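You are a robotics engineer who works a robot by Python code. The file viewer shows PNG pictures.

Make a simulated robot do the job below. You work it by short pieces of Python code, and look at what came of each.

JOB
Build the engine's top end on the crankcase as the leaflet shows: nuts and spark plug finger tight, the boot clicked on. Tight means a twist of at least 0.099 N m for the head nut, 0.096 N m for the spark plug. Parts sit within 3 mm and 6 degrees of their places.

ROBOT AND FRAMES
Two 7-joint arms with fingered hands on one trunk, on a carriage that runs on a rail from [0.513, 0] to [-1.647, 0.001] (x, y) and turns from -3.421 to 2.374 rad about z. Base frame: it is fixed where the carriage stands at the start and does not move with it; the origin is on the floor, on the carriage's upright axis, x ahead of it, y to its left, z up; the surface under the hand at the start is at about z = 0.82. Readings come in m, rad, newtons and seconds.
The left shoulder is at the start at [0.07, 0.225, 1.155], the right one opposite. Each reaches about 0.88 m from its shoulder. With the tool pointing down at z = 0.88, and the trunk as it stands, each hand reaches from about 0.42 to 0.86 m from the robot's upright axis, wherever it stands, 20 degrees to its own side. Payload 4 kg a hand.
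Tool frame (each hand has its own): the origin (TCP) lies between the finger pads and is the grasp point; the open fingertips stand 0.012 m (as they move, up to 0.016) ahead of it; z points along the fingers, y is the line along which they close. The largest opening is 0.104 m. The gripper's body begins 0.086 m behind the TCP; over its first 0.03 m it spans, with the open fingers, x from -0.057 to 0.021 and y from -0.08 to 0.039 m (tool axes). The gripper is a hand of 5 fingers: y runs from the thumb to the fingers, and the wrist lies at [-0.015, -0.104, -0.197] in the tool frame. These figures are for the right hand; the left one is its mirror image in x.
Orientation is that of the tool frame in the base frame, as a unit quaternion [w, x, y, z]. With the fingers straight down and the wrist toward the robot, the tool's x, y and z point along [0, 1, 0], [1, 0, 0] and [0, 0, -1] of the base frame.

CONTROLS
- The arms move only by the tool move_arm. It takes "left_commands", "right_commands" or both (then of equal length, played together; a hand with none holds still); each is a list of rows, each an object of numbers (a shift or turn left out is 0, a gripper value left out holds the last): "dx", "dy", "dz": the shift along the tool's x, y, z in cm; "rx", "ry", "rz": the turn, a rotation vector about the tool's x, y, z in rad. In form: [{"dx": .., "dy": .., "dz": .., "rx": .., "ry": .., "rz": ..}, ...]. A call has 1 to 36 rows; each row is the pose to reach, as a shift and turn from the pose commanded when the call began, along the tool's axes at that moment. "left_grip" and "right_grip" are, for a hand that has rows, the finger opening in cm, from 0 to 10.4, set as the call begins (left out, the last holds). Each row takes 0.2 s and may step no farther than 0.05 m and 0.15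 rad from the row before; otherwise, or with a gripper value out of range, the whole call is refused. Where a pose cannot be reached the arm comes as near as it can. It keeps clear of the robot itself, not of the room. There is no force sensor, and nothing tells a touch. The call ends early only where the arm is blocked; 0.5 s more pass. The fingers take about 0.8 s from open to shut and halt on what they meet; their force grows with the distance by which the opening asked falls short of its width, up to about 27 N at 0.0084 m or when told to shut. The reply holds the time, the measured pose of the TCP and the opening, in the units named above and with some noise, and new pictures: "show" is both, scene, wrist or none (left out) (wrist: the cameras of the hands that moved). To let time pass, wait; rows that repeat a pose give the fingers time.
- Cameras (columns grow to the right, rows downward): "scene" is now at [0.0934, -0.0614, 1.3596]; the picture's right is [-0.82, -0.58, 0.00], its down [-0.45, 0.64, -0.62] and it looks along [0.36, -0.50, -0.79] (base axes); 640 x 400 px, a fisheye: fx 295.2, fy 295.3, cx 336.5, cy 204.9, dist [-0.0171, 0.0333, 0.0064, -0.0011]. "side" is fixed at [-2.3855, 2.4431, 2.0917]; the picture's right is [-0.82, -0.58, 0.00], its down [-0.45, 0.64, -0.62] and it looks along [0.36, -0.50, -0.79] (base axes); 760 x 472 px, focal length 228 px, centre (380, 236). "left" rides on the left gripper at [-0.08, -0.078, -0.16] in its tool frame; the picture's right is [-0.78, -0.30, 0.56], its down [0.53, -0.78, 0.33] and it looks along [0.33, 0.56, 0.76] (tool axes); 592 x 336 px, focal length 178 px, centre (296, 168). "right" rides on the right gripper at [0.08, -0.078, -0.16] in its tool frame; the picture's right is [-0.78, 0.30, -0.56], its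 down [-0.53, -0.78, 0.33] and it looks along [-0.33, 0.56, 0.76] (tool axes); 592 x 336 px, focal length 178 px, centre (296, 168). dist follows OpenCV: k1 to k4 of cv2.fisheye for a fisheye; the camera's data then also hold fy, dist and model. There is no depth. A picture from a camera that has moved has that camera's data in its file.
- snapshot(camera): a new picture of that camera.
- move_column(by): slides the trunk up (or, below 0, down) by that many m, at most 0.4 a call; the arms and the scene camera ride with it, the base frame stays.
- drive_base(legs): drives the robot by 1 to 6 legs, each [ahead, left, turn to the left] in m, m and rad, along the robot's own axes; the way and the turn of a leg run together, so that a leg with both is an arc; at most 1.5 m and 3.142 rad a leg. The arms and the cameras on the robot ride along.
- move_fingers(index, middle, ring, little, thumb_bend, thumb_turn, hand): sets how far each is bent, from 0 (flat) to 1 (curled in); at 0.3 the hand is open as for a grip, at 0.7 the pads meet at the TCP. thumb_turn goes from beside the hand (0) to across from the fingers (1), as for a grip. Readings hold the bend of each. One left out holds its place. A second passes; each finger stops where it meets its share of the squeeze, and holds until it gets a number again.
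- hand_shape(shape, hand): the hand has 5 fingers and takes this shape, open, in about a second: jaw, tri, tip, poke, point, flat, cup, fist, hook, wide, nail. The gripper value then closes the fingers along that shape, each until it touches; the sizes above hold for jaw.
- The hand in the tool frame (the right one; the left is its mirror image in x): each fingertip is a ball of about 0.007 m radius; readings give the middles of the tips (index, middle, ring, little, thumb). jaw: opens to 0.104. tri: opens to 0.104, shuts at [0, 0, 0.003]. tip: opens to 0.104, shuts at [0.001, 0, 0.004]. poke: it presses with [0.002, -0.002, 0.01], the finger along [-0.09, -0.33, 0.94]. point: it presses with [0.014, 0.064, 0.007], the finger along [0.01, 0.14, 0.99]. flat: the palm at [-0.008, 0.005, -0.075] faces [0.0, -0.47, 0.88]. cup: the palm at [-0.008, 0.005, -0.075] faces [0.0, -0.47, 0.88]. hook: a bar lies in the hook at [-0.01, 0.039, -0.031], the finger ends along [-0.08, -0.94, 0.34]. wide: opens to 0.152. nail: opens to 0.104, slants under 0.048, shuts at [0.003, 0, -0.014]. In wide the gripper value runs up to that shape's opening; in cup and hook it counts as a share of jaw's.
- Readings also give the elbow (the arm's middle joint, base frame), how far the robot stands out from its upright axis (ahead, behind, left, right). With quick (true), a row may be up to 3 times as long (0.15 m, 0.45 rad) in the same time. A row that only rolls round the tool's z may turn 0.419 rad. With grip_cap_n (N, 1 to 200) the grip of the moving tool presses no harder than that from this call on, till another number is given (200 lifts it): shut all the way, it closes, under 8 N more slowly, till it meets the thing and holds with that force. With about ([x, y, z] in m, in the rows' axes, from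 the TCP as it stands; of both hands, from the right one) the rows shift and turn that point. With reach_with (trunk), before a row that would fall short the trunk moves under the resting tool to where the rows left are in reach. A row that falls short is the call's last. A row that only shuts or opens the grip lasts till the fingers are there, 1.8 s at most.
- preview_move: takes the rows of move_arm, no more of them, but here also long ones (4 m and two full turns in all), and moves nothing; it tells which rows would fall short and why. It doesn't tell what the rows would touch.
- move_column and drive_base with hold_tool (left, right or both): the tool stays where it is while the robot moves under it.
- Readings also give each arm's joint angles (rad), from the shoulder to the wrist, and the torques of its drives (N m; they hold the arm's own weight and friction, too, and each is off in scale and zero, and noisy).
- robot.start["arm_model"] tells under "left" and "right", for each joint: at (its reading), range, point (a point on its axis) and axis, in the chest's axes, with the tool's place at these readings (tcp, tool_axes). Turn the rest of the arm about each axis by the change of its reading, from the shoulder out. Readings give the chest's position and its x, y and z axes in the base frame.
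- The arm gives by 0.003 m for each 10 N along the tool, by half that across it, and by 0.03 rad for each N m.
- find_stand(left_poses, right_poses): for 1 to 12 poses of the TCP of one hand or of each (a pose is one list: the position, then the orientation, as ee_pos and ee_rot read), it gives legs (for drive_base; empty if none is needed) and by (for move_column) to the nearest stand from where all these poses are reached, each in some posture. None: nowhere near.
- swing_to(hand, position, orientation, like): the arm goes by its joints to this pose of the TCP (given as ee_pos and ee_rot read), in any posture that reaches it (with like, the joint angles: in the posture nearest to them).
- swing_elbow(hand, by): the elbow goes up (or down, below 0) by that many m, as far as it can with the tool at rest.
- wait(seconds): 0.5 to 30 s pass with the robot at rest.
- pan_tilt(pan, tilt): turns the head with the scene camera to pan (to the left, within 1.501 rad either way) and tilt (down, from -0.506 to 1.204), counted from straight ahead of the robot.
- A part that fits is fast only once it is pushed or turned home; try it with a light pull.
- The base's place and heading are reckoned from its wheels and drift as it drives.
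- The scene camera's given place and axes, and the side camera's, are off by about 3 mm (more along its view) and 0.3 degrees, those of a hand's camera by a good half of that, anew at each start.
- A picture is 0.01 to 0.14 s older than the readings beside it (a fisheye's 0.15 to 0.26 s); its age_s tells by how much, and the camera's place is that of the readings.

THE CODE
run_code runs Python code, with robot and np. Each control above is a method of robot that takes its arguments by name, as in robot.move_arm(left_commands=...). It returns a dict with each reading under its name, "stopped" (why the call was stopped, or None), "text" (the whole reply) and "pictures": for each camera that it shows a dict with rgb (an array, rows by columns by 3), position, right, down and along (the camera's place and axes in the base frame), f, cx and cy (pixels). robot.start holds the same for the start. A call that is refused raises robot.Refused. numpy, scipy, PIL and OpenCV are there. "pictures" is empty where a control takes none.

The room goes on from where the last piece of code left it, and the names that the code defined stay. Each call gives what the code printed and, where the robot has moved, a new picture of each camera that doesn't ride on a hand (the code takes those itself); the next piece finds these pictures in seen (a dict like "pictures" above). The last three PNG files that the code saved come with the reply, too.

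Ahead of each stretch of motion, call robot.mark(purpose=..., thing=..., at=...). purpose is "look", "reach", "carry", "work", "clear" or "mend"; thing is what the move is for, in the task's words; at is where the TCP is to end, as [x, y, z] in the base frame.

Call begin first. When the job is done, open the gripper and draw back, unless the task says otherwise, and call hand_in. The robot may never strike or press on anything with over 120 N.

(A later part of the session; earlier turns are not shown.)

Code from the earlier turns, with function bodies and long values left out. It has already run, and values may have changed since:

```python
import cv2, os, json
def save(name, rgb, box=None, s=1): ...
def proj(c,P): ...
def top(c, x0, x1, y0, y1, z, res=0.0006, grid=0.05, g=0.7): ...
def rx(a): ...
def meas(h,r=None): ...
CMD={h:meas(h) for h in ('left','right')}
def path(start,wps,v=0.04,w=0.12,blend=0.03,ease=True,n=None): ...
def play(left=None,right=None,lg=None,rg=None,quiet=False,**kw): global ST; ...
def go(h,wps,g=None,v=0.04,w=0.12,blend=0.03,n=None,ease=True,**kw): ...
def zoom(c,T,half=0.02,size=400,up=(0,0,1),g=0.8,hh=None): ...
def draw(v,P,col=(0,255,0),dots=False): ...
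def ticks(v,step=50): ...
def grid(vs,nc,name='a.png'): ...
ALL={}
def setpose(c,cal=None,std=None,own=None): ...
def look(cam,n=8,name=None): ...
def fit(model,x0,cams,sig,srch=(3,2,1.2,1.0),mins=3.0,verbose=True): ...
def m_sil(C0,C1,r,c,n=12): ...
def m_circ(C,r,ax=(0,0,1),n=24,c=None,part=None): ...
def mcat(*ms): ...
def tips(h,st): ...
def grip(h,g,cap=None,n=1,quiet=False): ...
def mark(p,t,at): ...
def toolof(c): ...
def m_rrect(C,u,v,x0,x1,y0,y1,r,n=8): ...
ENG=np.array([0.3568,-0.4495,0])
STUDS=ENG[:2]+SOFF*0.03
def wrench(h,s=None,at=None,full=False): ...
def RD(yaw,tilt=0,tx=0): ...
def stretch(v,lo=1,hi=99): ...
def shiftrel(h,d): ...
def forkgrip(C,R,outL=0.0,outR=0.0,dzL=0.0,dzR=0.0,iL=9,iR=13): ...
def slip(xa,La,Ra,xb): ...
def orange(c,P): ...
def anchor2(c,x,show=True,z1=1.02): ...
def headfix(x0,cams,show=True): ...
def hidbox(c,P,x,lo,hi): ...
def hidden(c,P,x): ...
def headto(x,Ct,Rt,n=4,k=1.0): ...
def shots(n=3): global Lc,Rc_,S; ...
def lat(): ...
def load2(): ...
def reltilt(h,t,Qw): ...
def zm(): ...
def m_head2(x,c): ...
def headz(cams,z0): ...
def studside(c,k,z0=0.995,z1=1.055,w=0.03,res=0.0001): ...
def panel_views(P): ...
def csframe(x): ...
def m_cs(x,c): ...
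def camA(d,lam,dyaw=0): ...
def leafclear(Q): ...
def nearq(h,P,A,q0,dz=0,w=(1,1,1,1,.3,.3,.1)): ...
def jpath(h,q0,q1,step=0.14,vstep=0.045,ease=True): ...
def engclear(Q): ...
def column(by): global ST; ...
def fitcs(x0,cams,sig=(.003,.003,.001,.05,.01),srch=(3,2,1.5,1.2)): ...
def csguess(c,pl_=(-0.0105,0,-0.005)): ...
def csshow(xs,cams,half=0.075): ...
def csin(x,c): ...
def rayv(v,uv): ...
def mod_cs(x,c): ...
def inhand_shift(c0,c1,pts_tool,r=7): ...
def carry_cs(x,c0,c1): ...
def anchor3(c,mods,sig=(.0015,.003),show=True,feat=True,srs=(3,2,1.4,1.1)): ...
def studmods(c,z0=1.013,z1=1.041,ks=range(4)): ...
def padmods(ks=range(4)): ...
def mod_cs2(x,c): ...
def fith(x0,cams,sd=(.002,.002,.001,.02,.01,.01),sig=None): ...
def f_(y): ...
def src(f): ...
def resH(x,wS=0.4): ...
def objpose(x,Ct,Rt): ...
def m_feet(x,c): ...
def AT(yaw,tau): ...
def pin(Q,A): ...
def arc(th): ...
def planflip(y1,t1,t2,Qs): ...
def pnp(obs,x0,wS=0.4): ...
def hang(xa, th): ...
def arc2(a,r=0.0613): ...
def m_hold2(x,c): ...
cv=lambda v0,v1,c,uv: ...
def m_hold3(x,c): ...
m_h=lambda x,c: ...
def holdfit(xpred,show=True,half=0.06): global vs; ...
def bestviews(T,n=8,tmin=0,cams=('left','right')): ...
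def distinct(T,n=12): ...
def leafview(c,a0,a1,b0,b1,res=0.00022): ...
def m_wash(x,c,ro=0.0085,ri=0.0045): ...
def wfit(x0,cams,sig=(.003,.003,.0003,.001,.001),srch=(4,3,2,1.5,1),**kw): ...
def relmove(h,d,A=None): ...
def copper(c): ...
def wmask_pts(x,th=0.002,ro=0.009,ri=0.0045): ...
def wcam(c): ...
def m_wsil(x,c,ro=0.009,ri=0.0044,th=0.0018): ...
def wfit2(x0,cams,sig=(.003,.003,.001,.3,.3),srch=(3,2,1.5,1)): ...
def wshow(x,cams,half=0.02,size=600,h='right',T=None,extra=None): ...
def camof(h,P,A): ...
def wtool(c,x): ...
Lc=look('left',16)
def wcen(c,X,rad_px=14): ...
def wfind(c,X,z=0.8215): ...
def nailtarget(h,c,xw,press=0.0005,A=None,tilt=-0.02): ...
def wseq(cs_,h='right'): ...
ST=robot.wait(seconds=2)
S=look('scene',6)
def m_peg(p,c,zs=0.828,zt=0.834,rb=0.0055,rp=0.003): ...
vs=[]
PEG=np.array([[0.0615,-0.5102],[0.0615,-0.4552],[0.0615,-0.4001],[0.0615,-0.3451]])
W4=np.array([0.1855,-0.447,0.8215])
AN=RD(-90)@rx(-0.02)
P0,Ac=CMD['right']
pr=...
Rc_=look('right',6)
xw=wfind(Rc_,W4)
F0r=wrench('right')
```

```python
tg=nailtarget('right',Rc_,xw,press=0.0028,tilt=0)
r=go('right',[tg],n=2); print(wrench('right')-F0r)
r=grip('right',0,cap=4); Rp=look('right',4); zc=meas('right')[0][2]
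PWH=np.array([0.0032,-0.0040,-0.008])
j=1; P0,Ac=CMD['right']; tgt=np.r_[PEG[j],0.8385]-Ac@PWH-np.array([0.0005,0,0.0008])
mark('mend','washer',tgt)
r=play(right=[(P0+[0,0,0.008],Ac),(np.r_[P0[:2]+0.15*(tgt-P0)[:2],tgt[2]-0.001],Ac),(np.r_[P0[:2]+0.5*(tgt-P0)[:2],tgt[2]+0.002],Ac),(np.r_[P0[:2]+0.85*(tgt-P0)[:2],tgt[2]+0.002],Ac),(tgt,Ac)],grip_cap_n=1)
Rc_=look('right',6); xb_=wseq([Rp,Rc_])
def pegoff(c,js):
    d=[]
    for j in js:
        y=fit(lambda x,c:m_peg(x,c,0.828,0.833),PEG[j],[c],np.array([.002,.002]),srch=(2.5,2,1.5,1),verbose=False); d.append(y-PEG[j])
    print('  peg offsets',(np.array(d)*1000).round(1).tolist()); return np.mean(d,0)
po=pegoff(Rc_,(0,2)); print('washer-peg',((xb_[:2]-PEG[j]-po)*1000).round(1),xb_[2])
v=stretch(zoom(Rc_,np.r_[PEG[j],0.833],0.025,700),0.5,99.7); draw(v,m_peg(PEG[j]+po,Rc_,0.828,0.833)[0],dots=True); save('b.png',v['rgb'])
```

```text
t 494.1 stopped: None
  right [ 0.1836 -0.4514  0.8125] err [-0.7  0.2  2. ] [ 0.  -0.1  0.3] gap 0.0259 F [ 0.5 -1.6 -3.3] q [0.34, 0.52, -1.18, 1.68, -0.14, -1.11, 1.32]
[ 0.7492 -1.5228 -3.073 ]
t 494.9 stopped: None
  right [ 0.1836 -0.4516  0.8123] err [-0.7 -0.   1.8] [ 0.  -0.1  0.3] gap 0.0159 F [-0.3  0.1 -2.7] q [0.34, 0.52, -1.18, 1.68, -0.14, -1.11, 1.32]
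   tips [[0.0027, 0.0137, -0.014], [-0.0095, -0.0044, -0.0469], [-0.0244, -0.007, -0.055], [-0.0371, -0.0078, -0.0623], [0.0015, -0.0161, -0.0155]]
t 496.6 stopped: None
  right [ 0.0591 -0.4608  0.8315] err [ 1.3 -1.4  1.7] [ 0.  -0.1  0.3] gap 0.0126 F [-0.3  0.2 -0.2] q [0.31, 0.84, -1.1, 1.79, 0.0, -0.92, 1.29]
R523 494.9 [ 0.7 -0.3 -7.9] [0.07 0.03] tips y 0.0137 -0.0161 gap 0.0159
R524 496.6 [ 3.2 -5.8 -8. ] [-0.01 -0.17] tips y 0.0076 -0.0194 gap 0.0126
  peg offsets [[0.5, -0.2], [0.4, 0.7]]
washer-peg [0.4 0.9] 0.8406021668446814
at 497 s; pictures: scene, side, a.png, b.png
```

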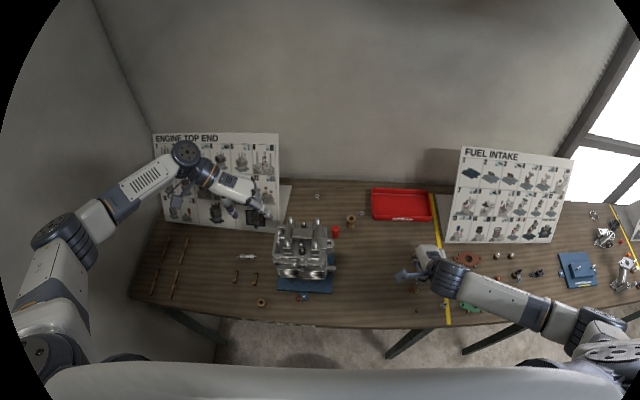

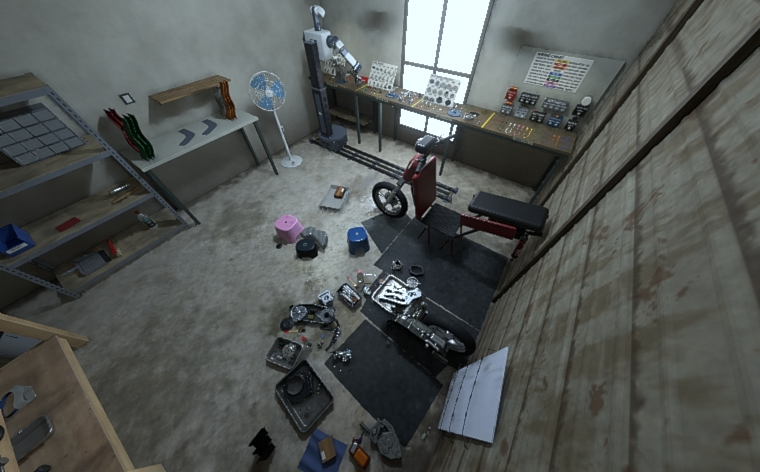

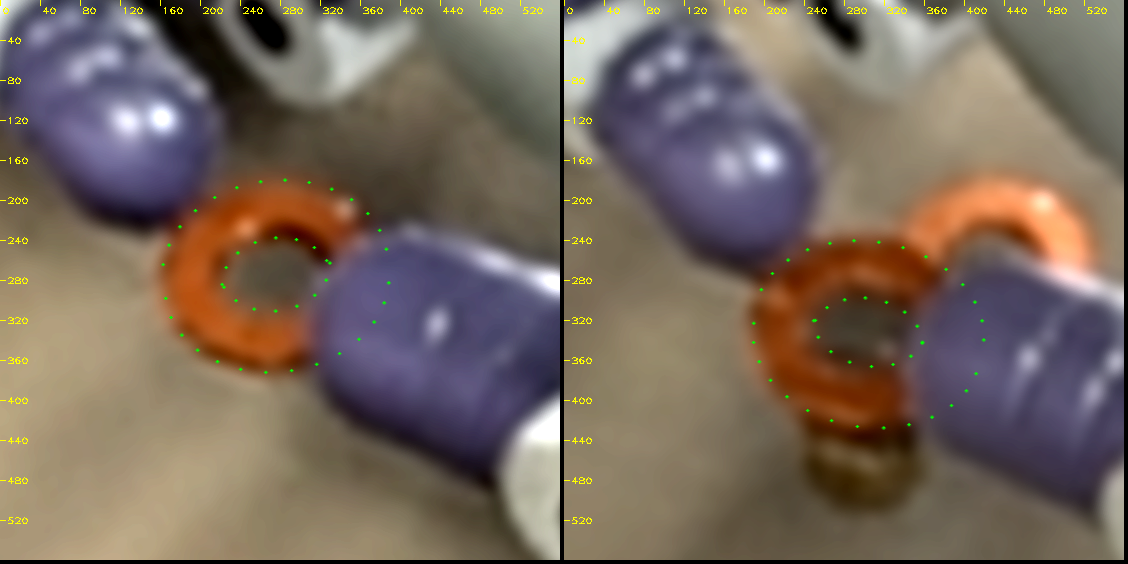

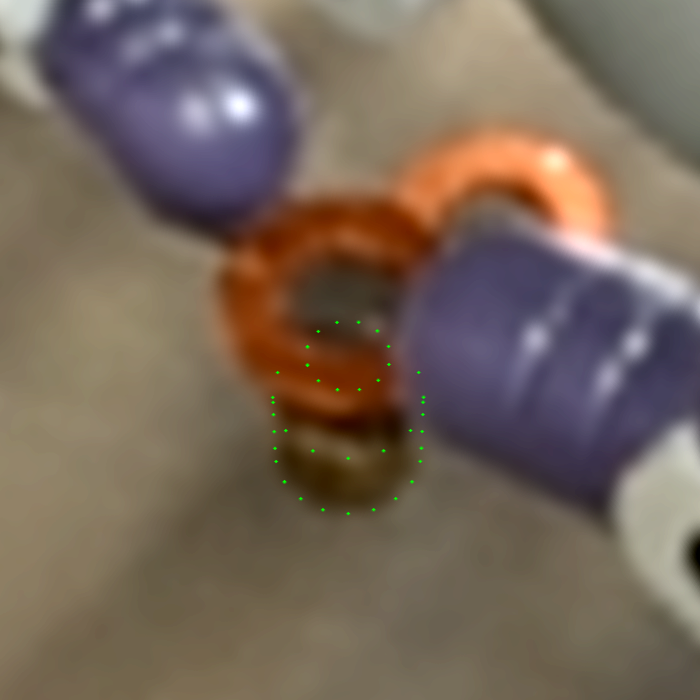

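```python
r=go('right',[relmove('right',[-0.0003,-0.0007,-0.0105])],n=2); Rq=Rc_; Rc_=look('right',6); xb_=wseq([Rq,Rc_])
po=pegoff(Rc_,(0,2)); print('washer-peg',((xb_[:2]-PEG[j]-po)*1000).round(1),xb_[2])
```

```text
t 497.2 stopped: None
  right [ 0.0587 -0.4604  0.8223] err [ 1.2 -0.3  3. ] [ 0.  -0.1  0.3] gap 0.0126 F [ 0.3 -0.6 -1.1] q [0.3, 0.82, -1.1, 1.76, -0.01, -0.89, 1.29]
R524 496.6 [ 3.2 -5.8 -8. ] [-0.01 -0.17] tips y 0.0076 -0.0194 gap 0.0126
R525 497.2 [ 2.8 -4.5 -8. ] [ 0.2  -0.03] tips y 0.0076 -0.0194 gap 0.0126
  peg offsets [[-0.3, 0.4], [-0.5, 0.8]]
washer-peg [-0.6  0.2] 0.8308628514570295
at 497 s; pictures: scene, side, a.png
```

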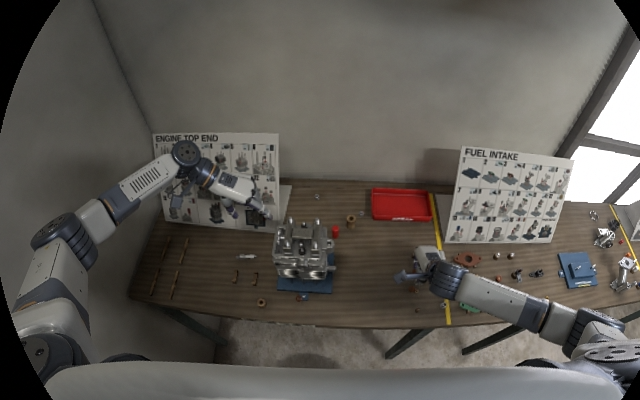

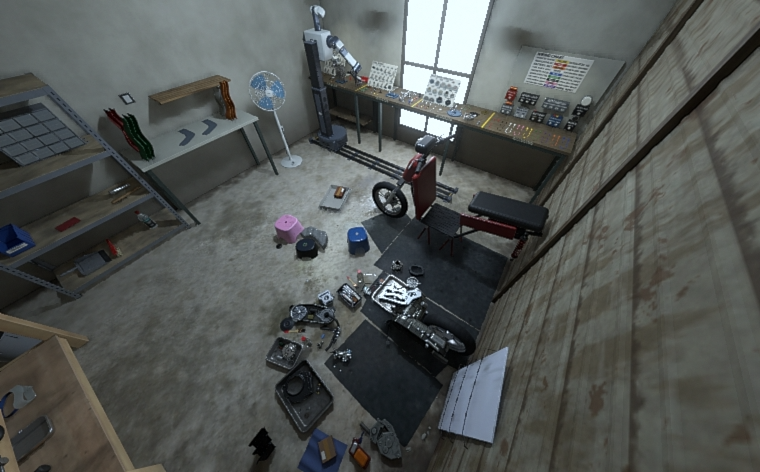

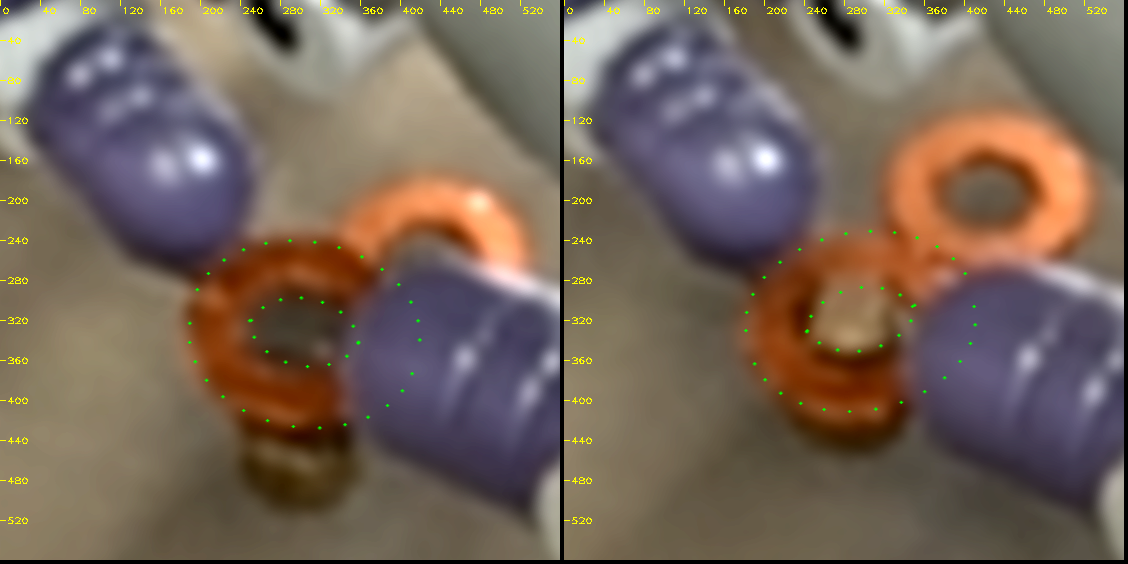

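```python
P0,Ac=CMD['right']; Pm,_=meas('right')
r=play(right=[(P0,Ac),(P0+[0.0003,0.0028,0.8149-0.8225],Ac)],rg=2.7); Rq=look('right',6)
def wonpeg(c,j):
    return fit(m_wsil,np.r_[PEG[j],0.829,0,0],[wcam(c)],np.array([.003,.003,.0001,.02,.02]),srch=(3,2,1.5,1),mins=15,verbose=False)
x_=wonpeg(Rq,j); print(x_,wtool(Rq,x_),ST['right_fingertips']); wshow(x_,[Rq],0.025)
```

```text
t 498.8 stopped: None
  right [ 0.0569 -0.4592  0.8133] err [-0.9 -1.9  1.6] [ 0.  -0.1  0.3] gap 0.0269 F [-0.5  1.   1.1] q [0.29, 0.82, -1.1, 1.74, -0.03, -0.88, 1.3]
[ 0.06   -0.4557  0.829   0.0095 -0.0034] [ 0.0034 -0.0024 -0.0158] [[0.0022, 0.0198, -0.0148], [-0.0095, -0.004, -0.0472], [-0.0242, -0.0069, -0.0548], [-0.0363, -0.0082, -0.0618], [0.0025, -0.022, -0.0152]]
at 499 s; pictures: scene, side, a.png
```

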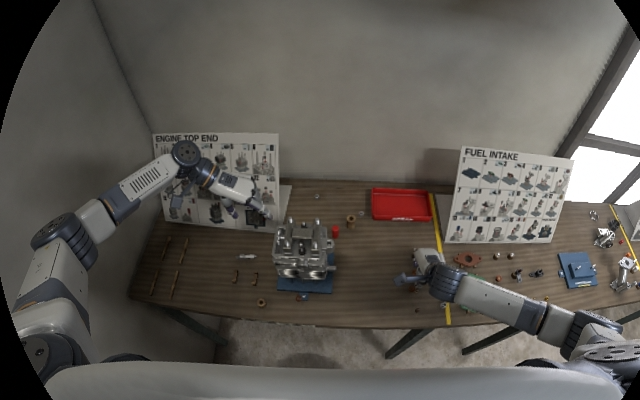

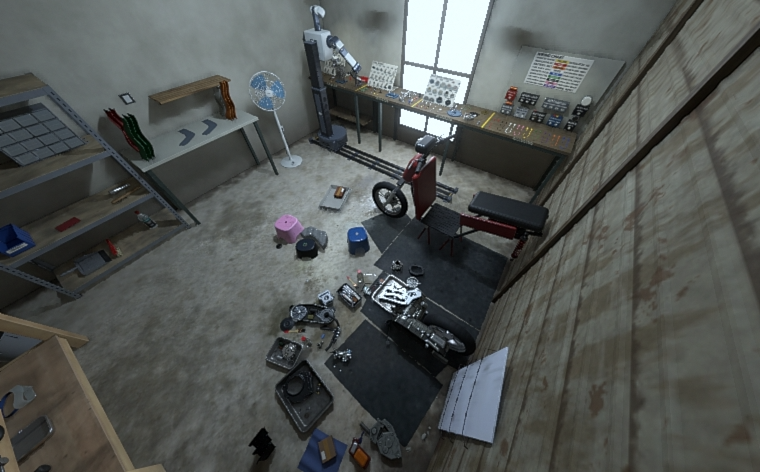

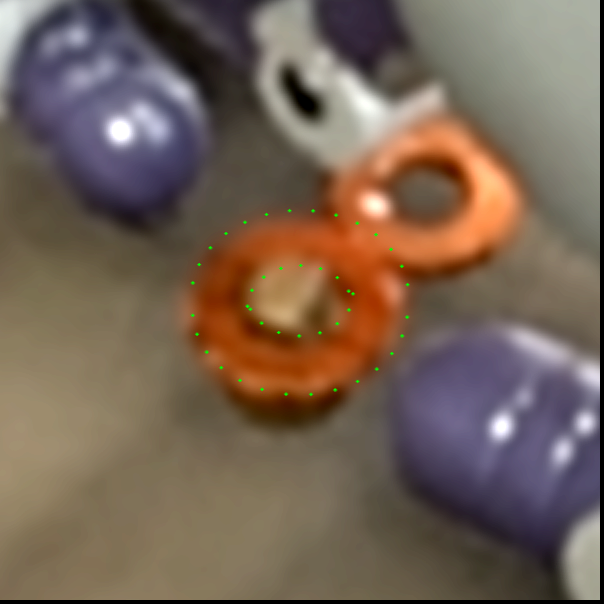

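```python
r=play(right=[relmove('right',[0.0013,0.0,0.0006])],quiet=True)
r=grip('right',0,cap=1.5); Rp=look('right',5)
mark('carry','washer',np.r_[STUDS[1],1.03])
r=play(right=[relmove('right',[0,0,z]) for z in (0.005,0.012,0.02)]); Rc_=look('right',6)
def wseq2(cs_,h='right',zt=-0.015):
    vs=[]; sx=1 if h=='right' else -1
    for c in cs_:
        P,A=toolof(c); X0=P+A@np.array([0.0028*sx,-0.003,zt]); v=stretch(zoom(c,X0,0.022,560,up=-A[:,2]),0.5,99.7); ticks(v,40); vs.append(v)
        x_=fit(m_wsil,np.r_[X0,0,0],[wcam(c)],np.array([.003,.003,.0001,.3,.3]),srch=(4,3,2,1.5,1),mins=15,verbose=False); draw(v,m_wsil(x_,c)[0],dots=True)
        t=np.array(c['st'][h+'_fingertips']); print(c['name'],round(c['st']['t'],1),(wtool(c,x_)*1000).round(1),x_[3:].round(2),'tips',t[0],t[4],'gap',c['st'][h+'_finger_gap'])
    grid(vs,len(vs),'a.png'); return x_
xb_=wseq2([Rp,Rc_])
```

```text
t 500.9 stopped: None
  right [ 0.0601 -0.4595  0.815 ] err [ 1.  -2.2  2.7] [ 0.  -0.1  0.3] gap 0.0138 F [-0.3  1.3  1.2] q [0.29, 0.81, -1.1, 1.74, -0.03, -0.88, 1.3]
   tips [[0.0037, 0.0085, -0.0141], [-0.0081, -0.0038, -0.0491], [-0.024, -0.0067, -0.0572], [-0.0352, -0.0077, -0.0642], [0.0019, -0.0183, -0.0144]]
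t 502.1 stopped: None
  right [ 0.0591 -0.4564  0.8347] err [0.  0.9 2.4] [ 0.  -0.1  0.3] gap 0.0128 F [-0.1  0.2  0.3] q [0.32, 0.84, -1.11, 1.8, -0.0, -0.93, 1.3]
R527 500.9 [  2.6  -2.2 -15. ] [0.15 0.33] tips [ 0.0037  0.0085 -0.0141] [ 0.0019 -0.0183 -0.0144] gap 0.0138
R528 502.1 [  3.7  -2.8 -15. ] [0.03 0.03] tips [ 0.0029  0.0095 -0.013 ] [ 0.0019 -0.0183 -0.0144] gap 0.0128
at 502 s; pictures: scene, side, a.png
```

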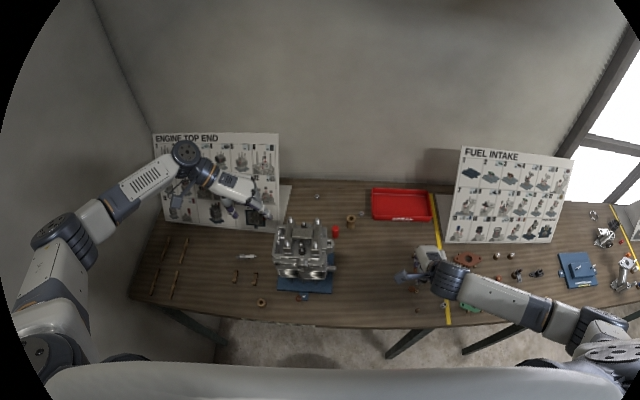

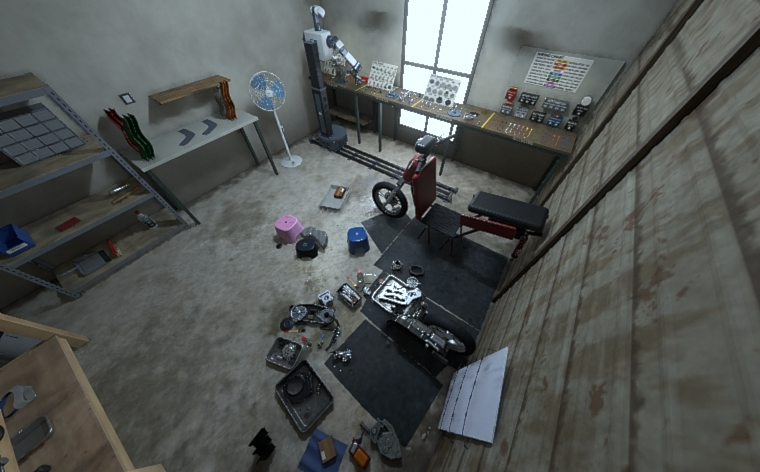

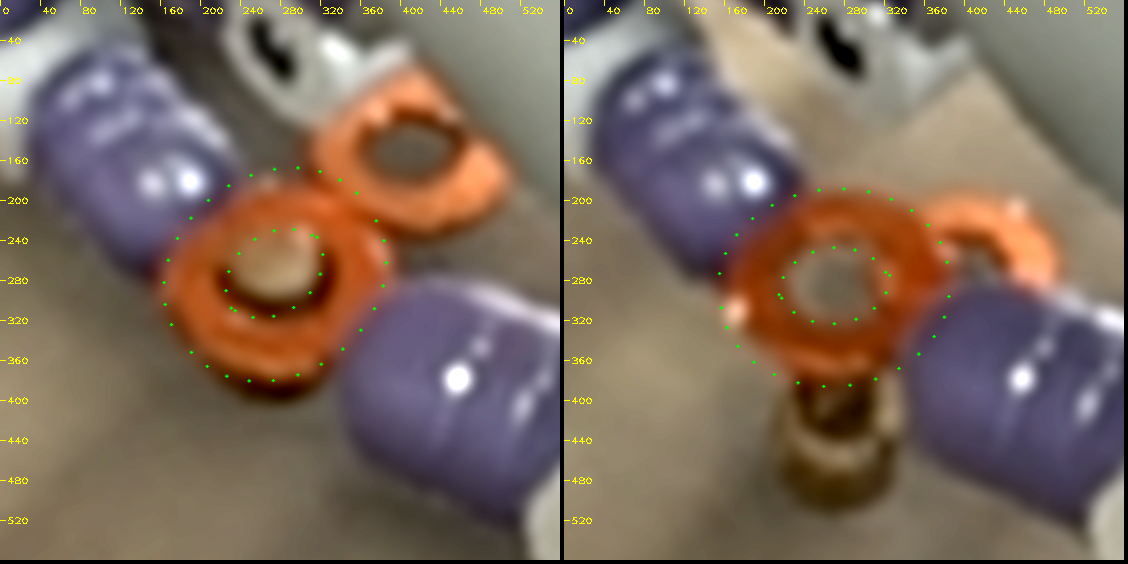

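```python
Rq=Rc_; P0,Ac=CMD['right']; AW=RD(-85)@rx(-0.02)
r=go('right',[(np.array([0.12,-0.46,0.865]),Ac),(np.array([0.215,-0.47,0.95]),AW)],v=0.035); Rc_=look('right',6); xb_=wseq2([Rq,Rc_])
```

```text
t 504.5 stopped: None
  right [ 0.2153 -0.4716  0.9528] err [ 0.3 -1.6  2.8] [ 0.2 -0.3 -0.1] gap 0.0128 F [-0.2  0.3  0.3] q [0.53, 0.53, -1.13, 1.99, 0.11, -1.42, 1.14]
R528 502.1 [  3.7  -2.8 -15. ] [0.03 0.03] tips [ 0.0029  0.0095 -0.013 ] [ 0.0019 -0.0183 -0.0144] gap 0.0128
R529 504.5 [  3.5  -3.2 -15. ] [-0.02 -0.17] tips [ 0.0029  0.0095 -0.013 ] [ 0.0019 -0.0183 -0.0144] gap 0.0128
at 504 s; pictures: scene, side, a.png
```

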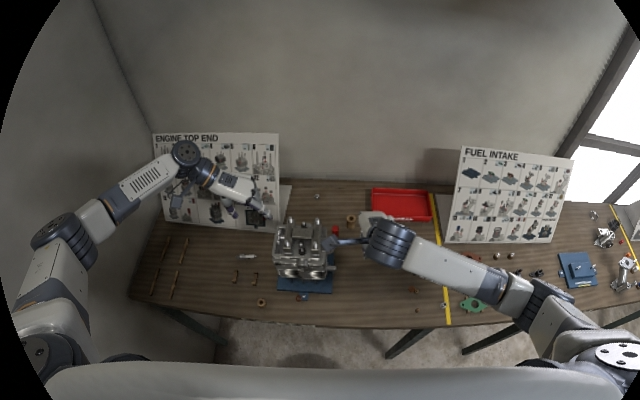

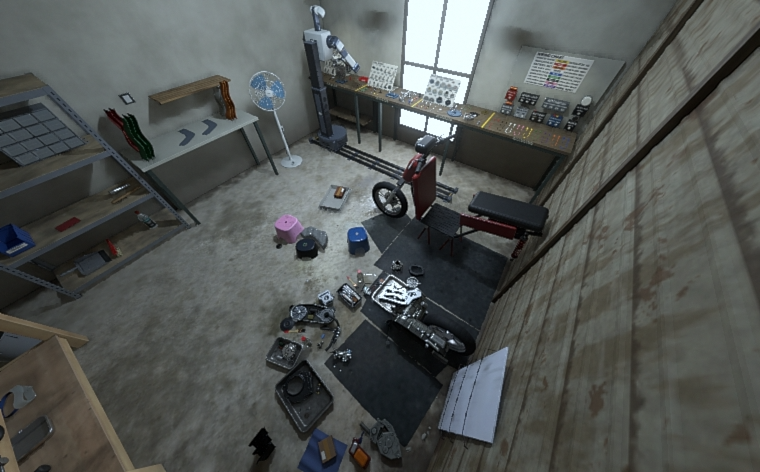

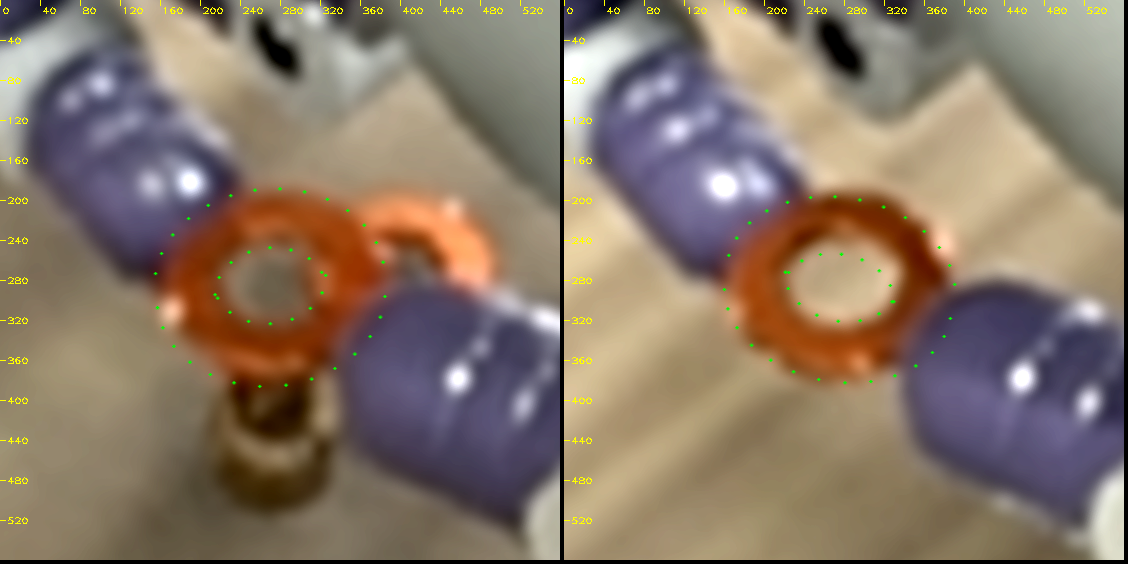

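```python
pw=wtool(Rc_,xb_); Rq=Rc_
k=1; tgt=np.r_[STUDS[k],1.054]-AW@pw-np.array([-0.001,-0.0015,0.0])
pr=path(CMD['right'],[(np.array([0.255,-0.478,1.055]),AW),(tgt+[-0.028,0,0.018],AW),(tgt,AW)],0.032,0.12,0.025); print(len(pr))
r=play(right=pr); cs=shots(6); print(ST['right_fingertips'])
def m_top(c):
    ms=studmods(c,1.031,1.043)
    C=np.r_[ENG[:2],1.0286]
    for i in (-1,1): ms.append(m_rrect(C+[0.03*i,0,0],np.array([1.,0,0]),np.array([0,1.,0]),-0.0084,0.0084,-0.0382,0.0382,0.001,8))
    return ms
def wview(xp,k,cams,half=0.022):
    vs=[]
    for c in cams:
        v=stretch(zoom(c,np.r_[STUDS[k],1.046],half,800),0.5,99.7); draw(v,m_wsil(xp,c)[0],dots=True); draw(v,mcat(*m_top(c))[0],(255,0,0),dots=True); draw(v,m_circ(np.r_[STUDS[k],1.045],0.003)[0],(255,0,0),dots=True); vs.append(v)
    grid(vs,2,'a.png'); return vs
for c in (Rc_,Lc): anchor3(c,m_top(c),feat=True)
P_,A_=toolof(Rc_); xp=np.r_[P_+A_@pw,0,0]
xw=fit(m_wsil,xp,[wcam(Rc_),wcam(Lc)],np.array([.003,.003,.003,.3,.3]),srch=(4,3,2,1.5,1),mins=15); print(xw,(xw[:2]-STUDS[k])*1000)
vs=wview(xw,k,(Rc_,Lc))
```

```text
9
t 506.7 stopped: None
  right [ 0.3849 -0.4833  1.0405] err [ 0.3 -1.5  1.4] [ 0.1 -0.1 -0.2] gap 0.0128 F [ 0.1 -0.4 -0.5] q [0.77, 0.04, -1.19, 1.74, 0.12, -1.72, 1.17]
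[[0.0029, 0.0095, -0.013], [-0.0086, -0.0039, -0.0505], [-0.0249, -0.0069, -0.0581], [-0.0368, -0.0085, -0.0639], [0.0019, -0.0183, -0.0144]]
  anchor R533 9 131 [-0.9 -0.4 -1.7  2.  -2.7  3.2]
  anchor L532 3 172 [ 4.1  1.8 -1.4  0.7  5.2 10.9]
  fit [('R533', 33, 0.28), ('L532', 41, 0.33)]
[ 0.3871 -0.4777  1.0551  0.0564 -0.0599] [0.2845 1.7825]
at 507 s; pictures: scene, side, a.png
```

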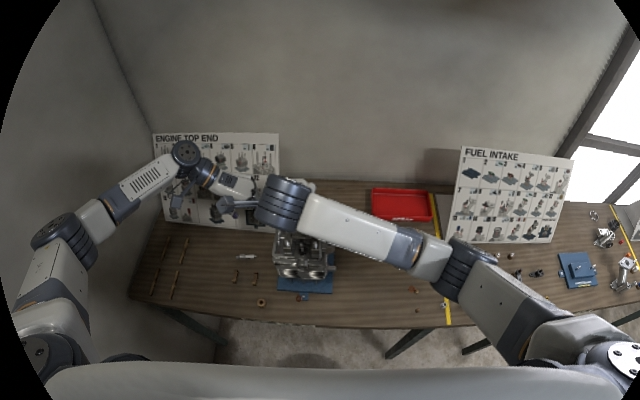

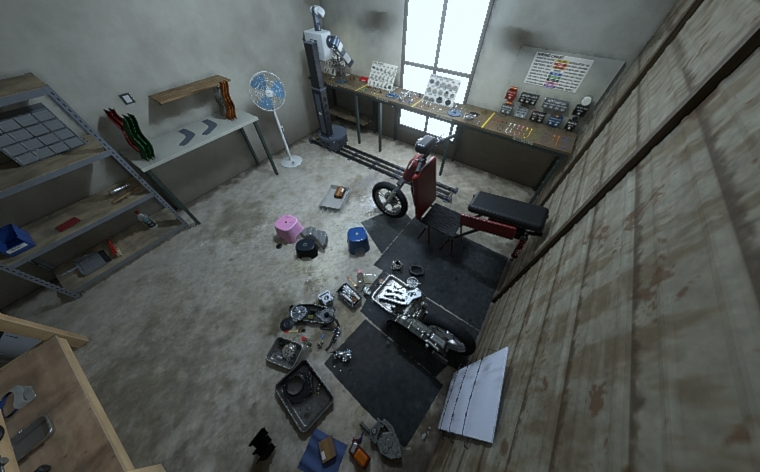

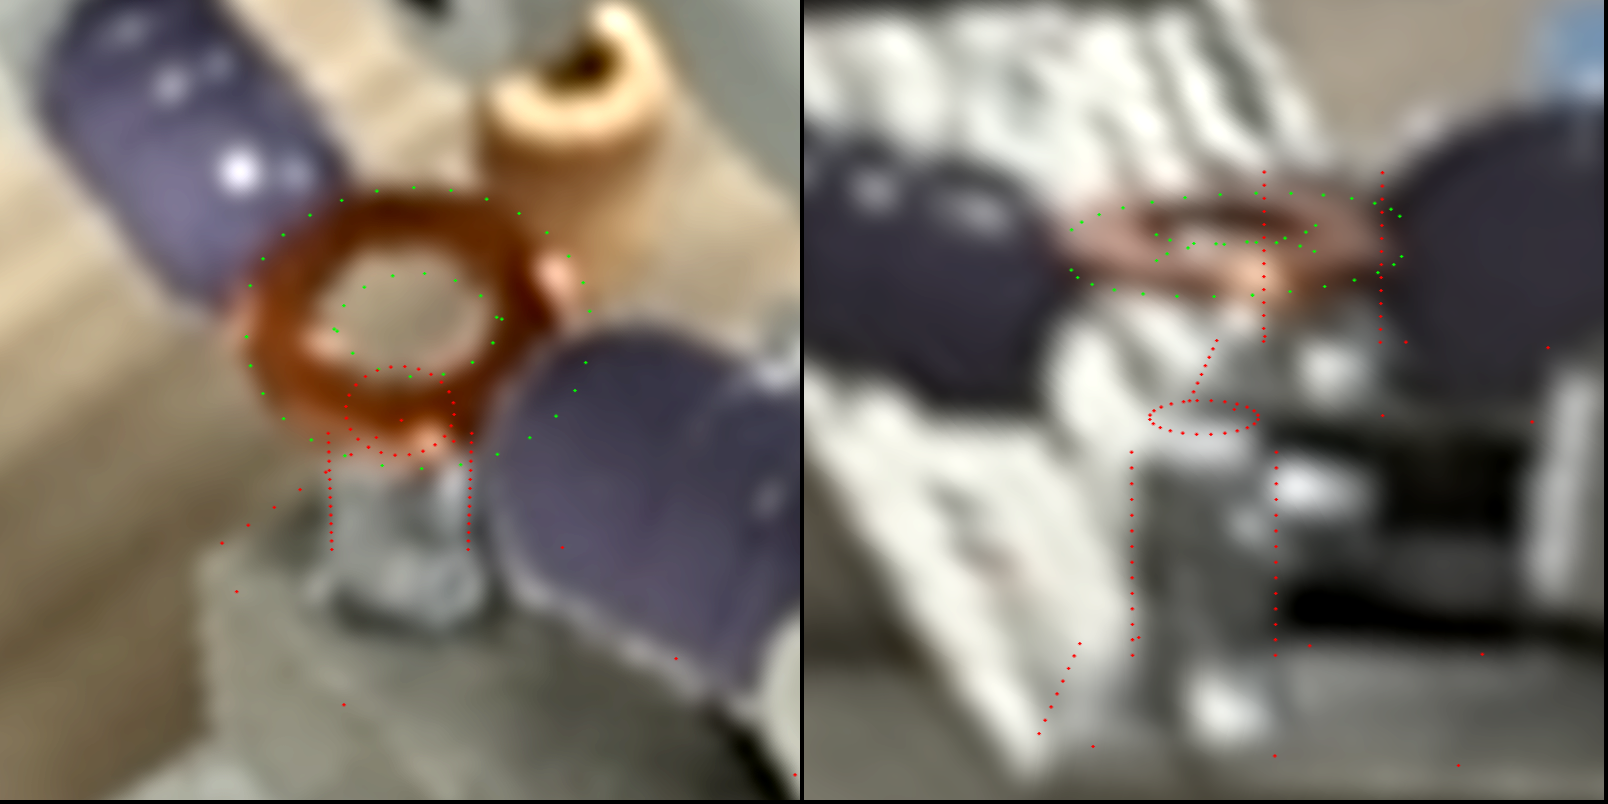

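```python
r=go('right',[relmove('right',[-0.0007,-0.0011,-0.0075])],n=2); cs=shots(6)
ownL=ALL['L532']['own'].copy(); Lc['own']=ownL.copy(); setpose(Lc); anchor3(Rc_,m_top(Rc_),feat=True)
def wv2(k,cams,dz=0.0,half=0.016):
    vs=[]
    for c in cams:
        v=stretch(zoom(c,np.r_[STUDS[k],1.044+dz],half,800),0.5,99.7); ticks(v,50); vs.append(v); print(c['cam'],'right',v['right'].round(2),'px/mm',400/half/1000)
        for y0 in (0,740): cv2.line(v['rgb'],(400,y0),(400,y0+60),(0,255,0),1)
    grid(vs,2,'a.png'); return vs
vs=wv2(k,(Rc_,Lc))
```

```text
t 507.6 stopped: None
  right [ 0.3846 -0.485   1.0333] err [ 0.7 -2.1  1.7] [ 0.2 -0.1 -0.2] gap 0.0128 F [ 0.2 -0.2 -0.3] q [0.76, 0.04, -1.2, 1.73, 0.12, -1.7, 1.18]
  anchor R537 10 116 [-0.6 -1.  -2.3  1.6 -2.   1.3]
right right [-0.76  0.65  0.  ] px/mm 25.0
left right [-0.13  0.99  0.  ] px/mm 25.0
at 508 s; pictures: scene, side, a.png
```

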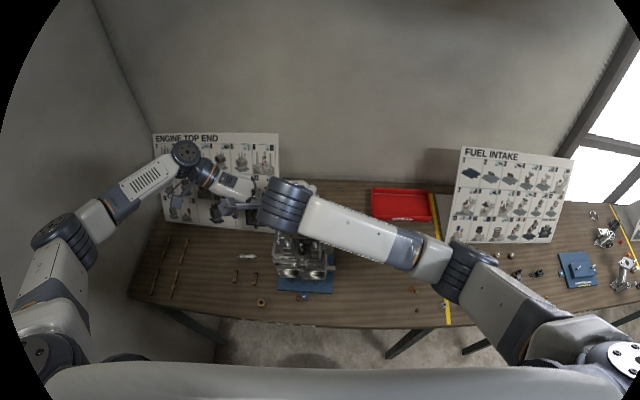

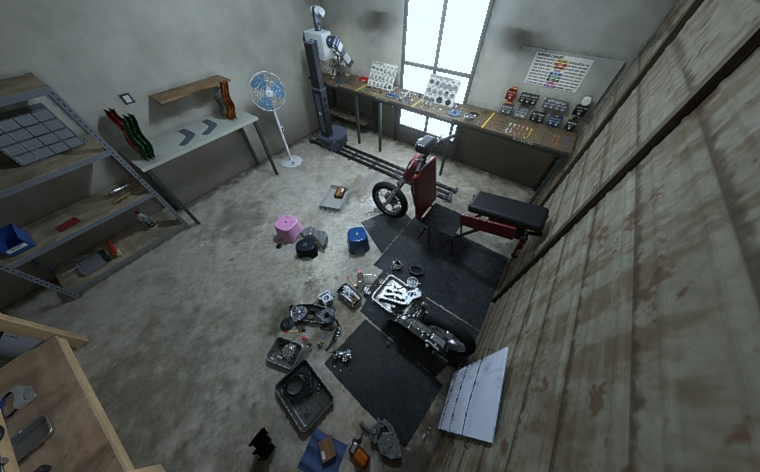

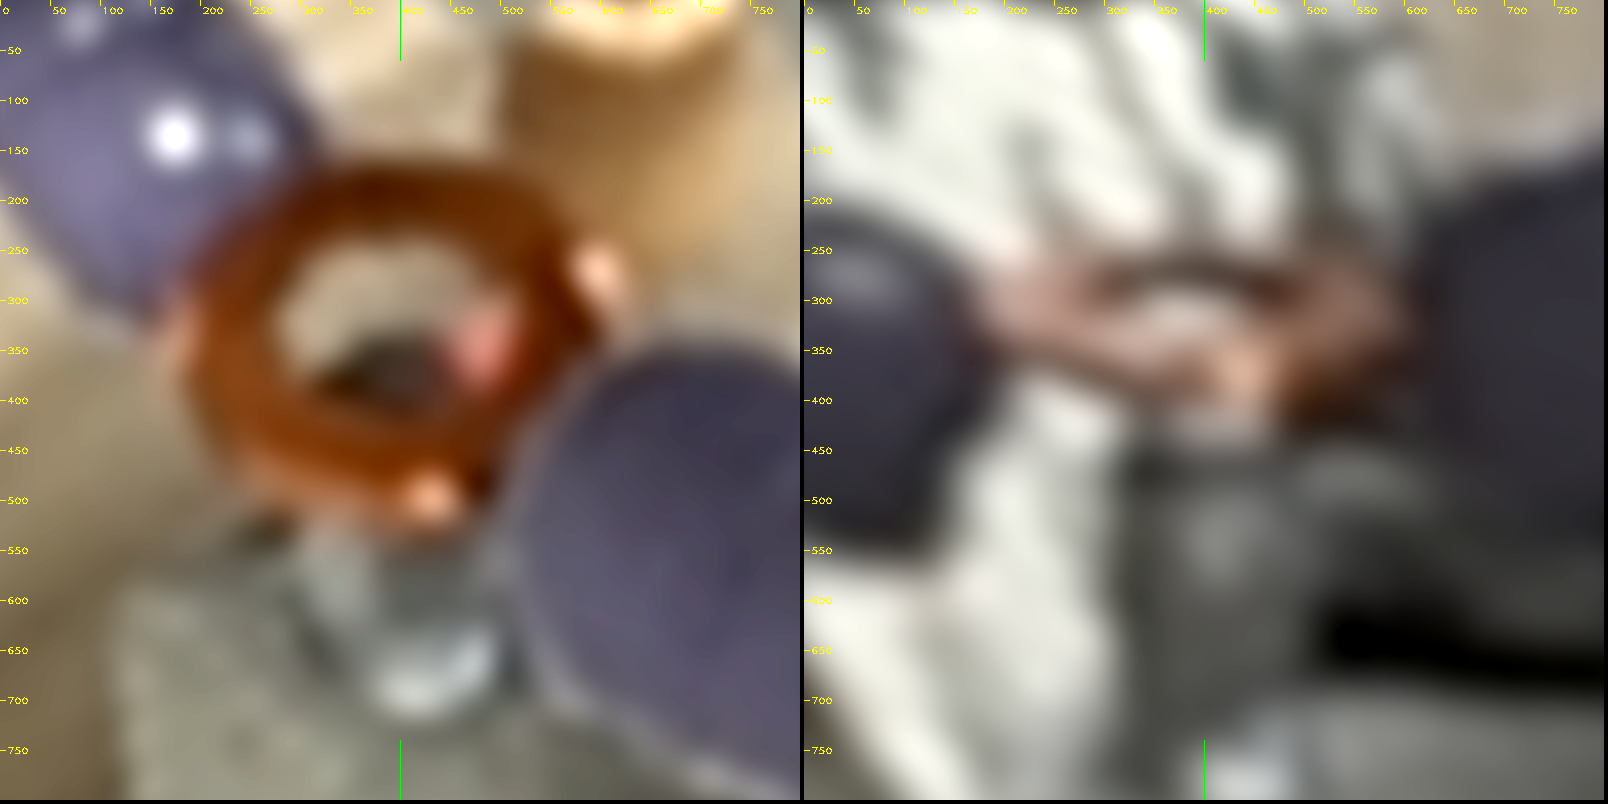

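```python
r=go('right',[relmove('right',[0.0003,0.0006,-0.0075])],n=3); cs=shots(6)
Lc['own']=ownL.copy(); setpose(Lc); vs=wv2(k,(Rc_,Lc),-0.003,0.02)
```

```text
t 508.6 stopped: None
  right [ 0.3853 -0.4827  1.0267] err [ 1.1 -0.4  2.6] [ 0.  -0.2 -0.1] gap 0.0065 F [-0.7  1.2 -0.7] q [0.75, 0.05, -1.2, 1.73, 0.11, -1.68, 1.18]
right right [-0.77  0.63  0.  ] px/mm 20.0
left right [-0.13  0.99  0.  ] px/mm 20.0
at 509 s; pictures: scene, side, a.png
```

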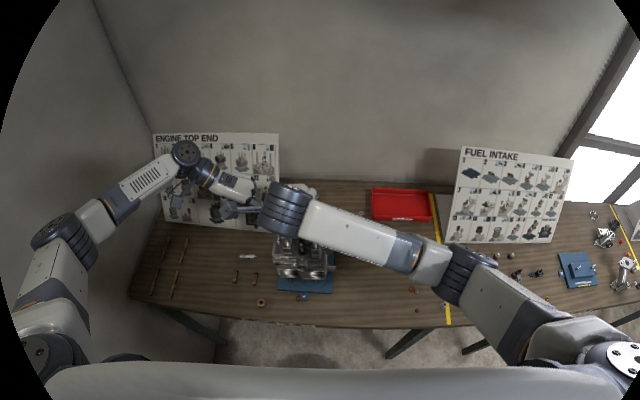

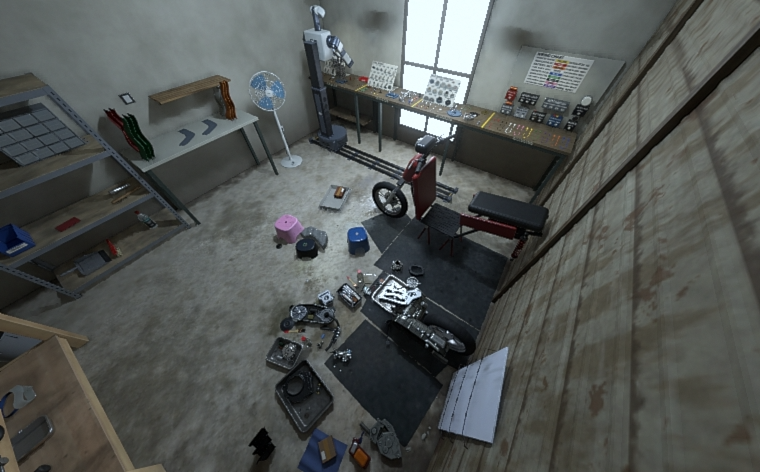

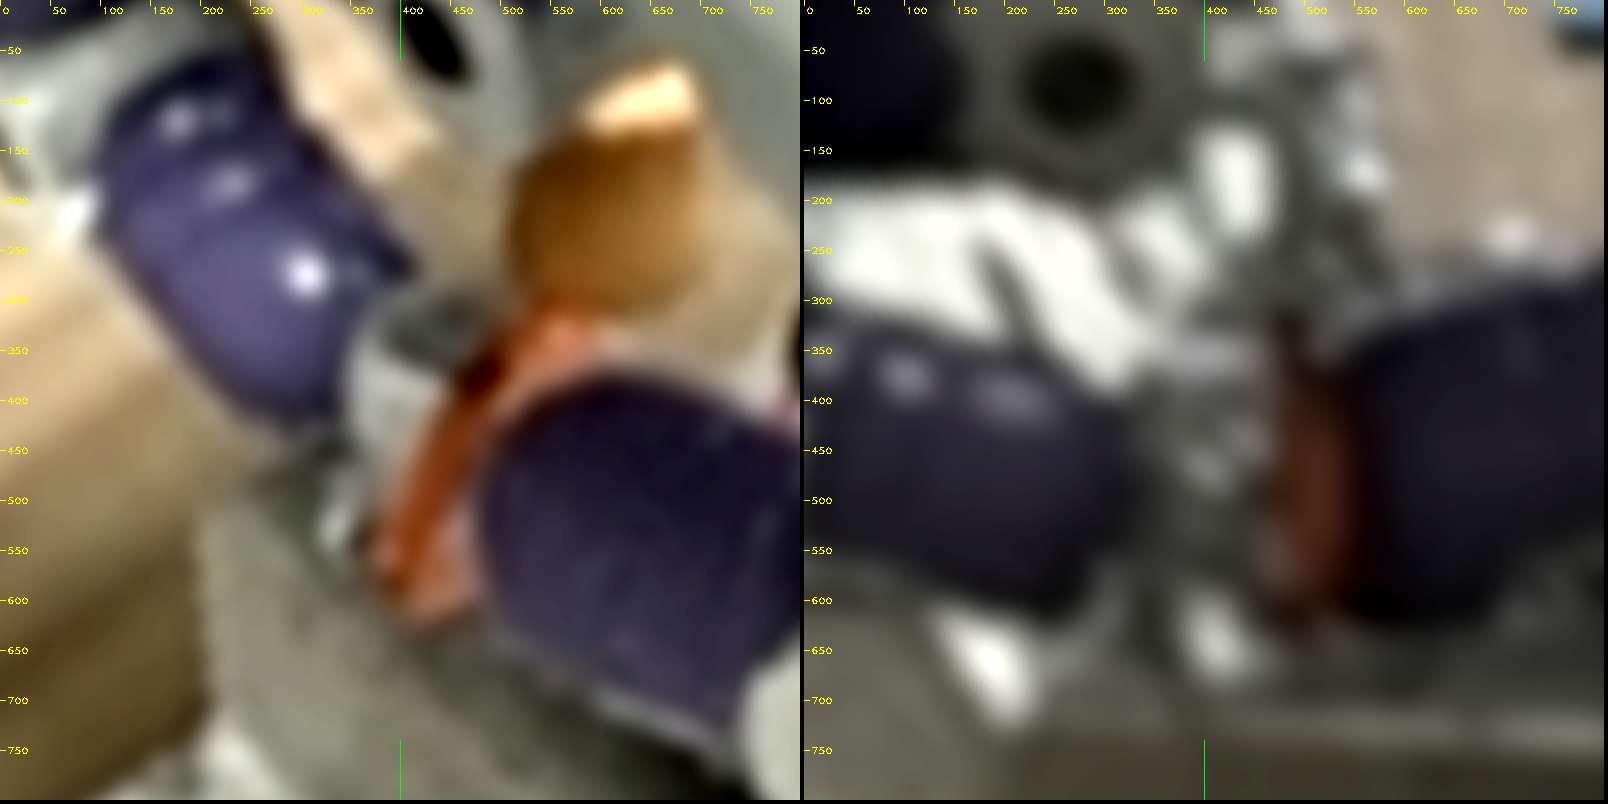

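```python
print(ST['right_fingertips'],ST['right_bend'])
mark('mend','washer',CMD['right'][0]+[0,-0.006,0.014])
def wlook(dz=-0.002,half=0.022):
    global cs
    cs=shots(5); Lc['own']=ownL.copy(); setpose(Lc); Rc_['own']=np.array([-0.7,-0.7,-2,1.8,-2.3,2])/1000; setpose(Rc_)
    print(ST['right_fingertips'][::4], (tips('right',ST)[[0,4]]-np.r_[STUDS[k],1.045]).round(4).tolist()); return wv2(k,(Rc_,Lc),dz,half)
r=go('right',[relmove('right',[0.0012,-0.006,0.002])],n=4); vs=wlook()
```

```text
[[0.0043, 0.0058, -0.0132], [-0.0084, -0.0039, -0.0483], [-0.0253, -0.0065, -0.0555], [-0.0373, -0.0082, -0.0617], [0.0025, -0.0154, -0.0145]] [0.75, 0.93, 0.95, 0.97, 0.5, 1.0]
t 509.8 stopped: None
  right [ 0.3843 -0.4859  1.0257] err [-1.1  2.4 -0.4] [ 0.1 -0.2  0. ] gap 0.0057 F [ 1.1 -6.4  0.7] q [0.75, 0.04, -1.2, 1.71, 0.11, -1.67, 1.17]
[[0.0038, 0.0049, -0.0133], [0.0017, -0.0166, -0.0133]] [[0.0017, -0.0107, -0.0059], [-0.0023, 0.0105, -0.0063]]
right right [-0.75  0.66  0.  ] px/mm 18.181818181818183
left right [-0.14  0.99  0.  ] px/mm 18.181818181818183
at 510 s; pictures: scene, side, a.png
```

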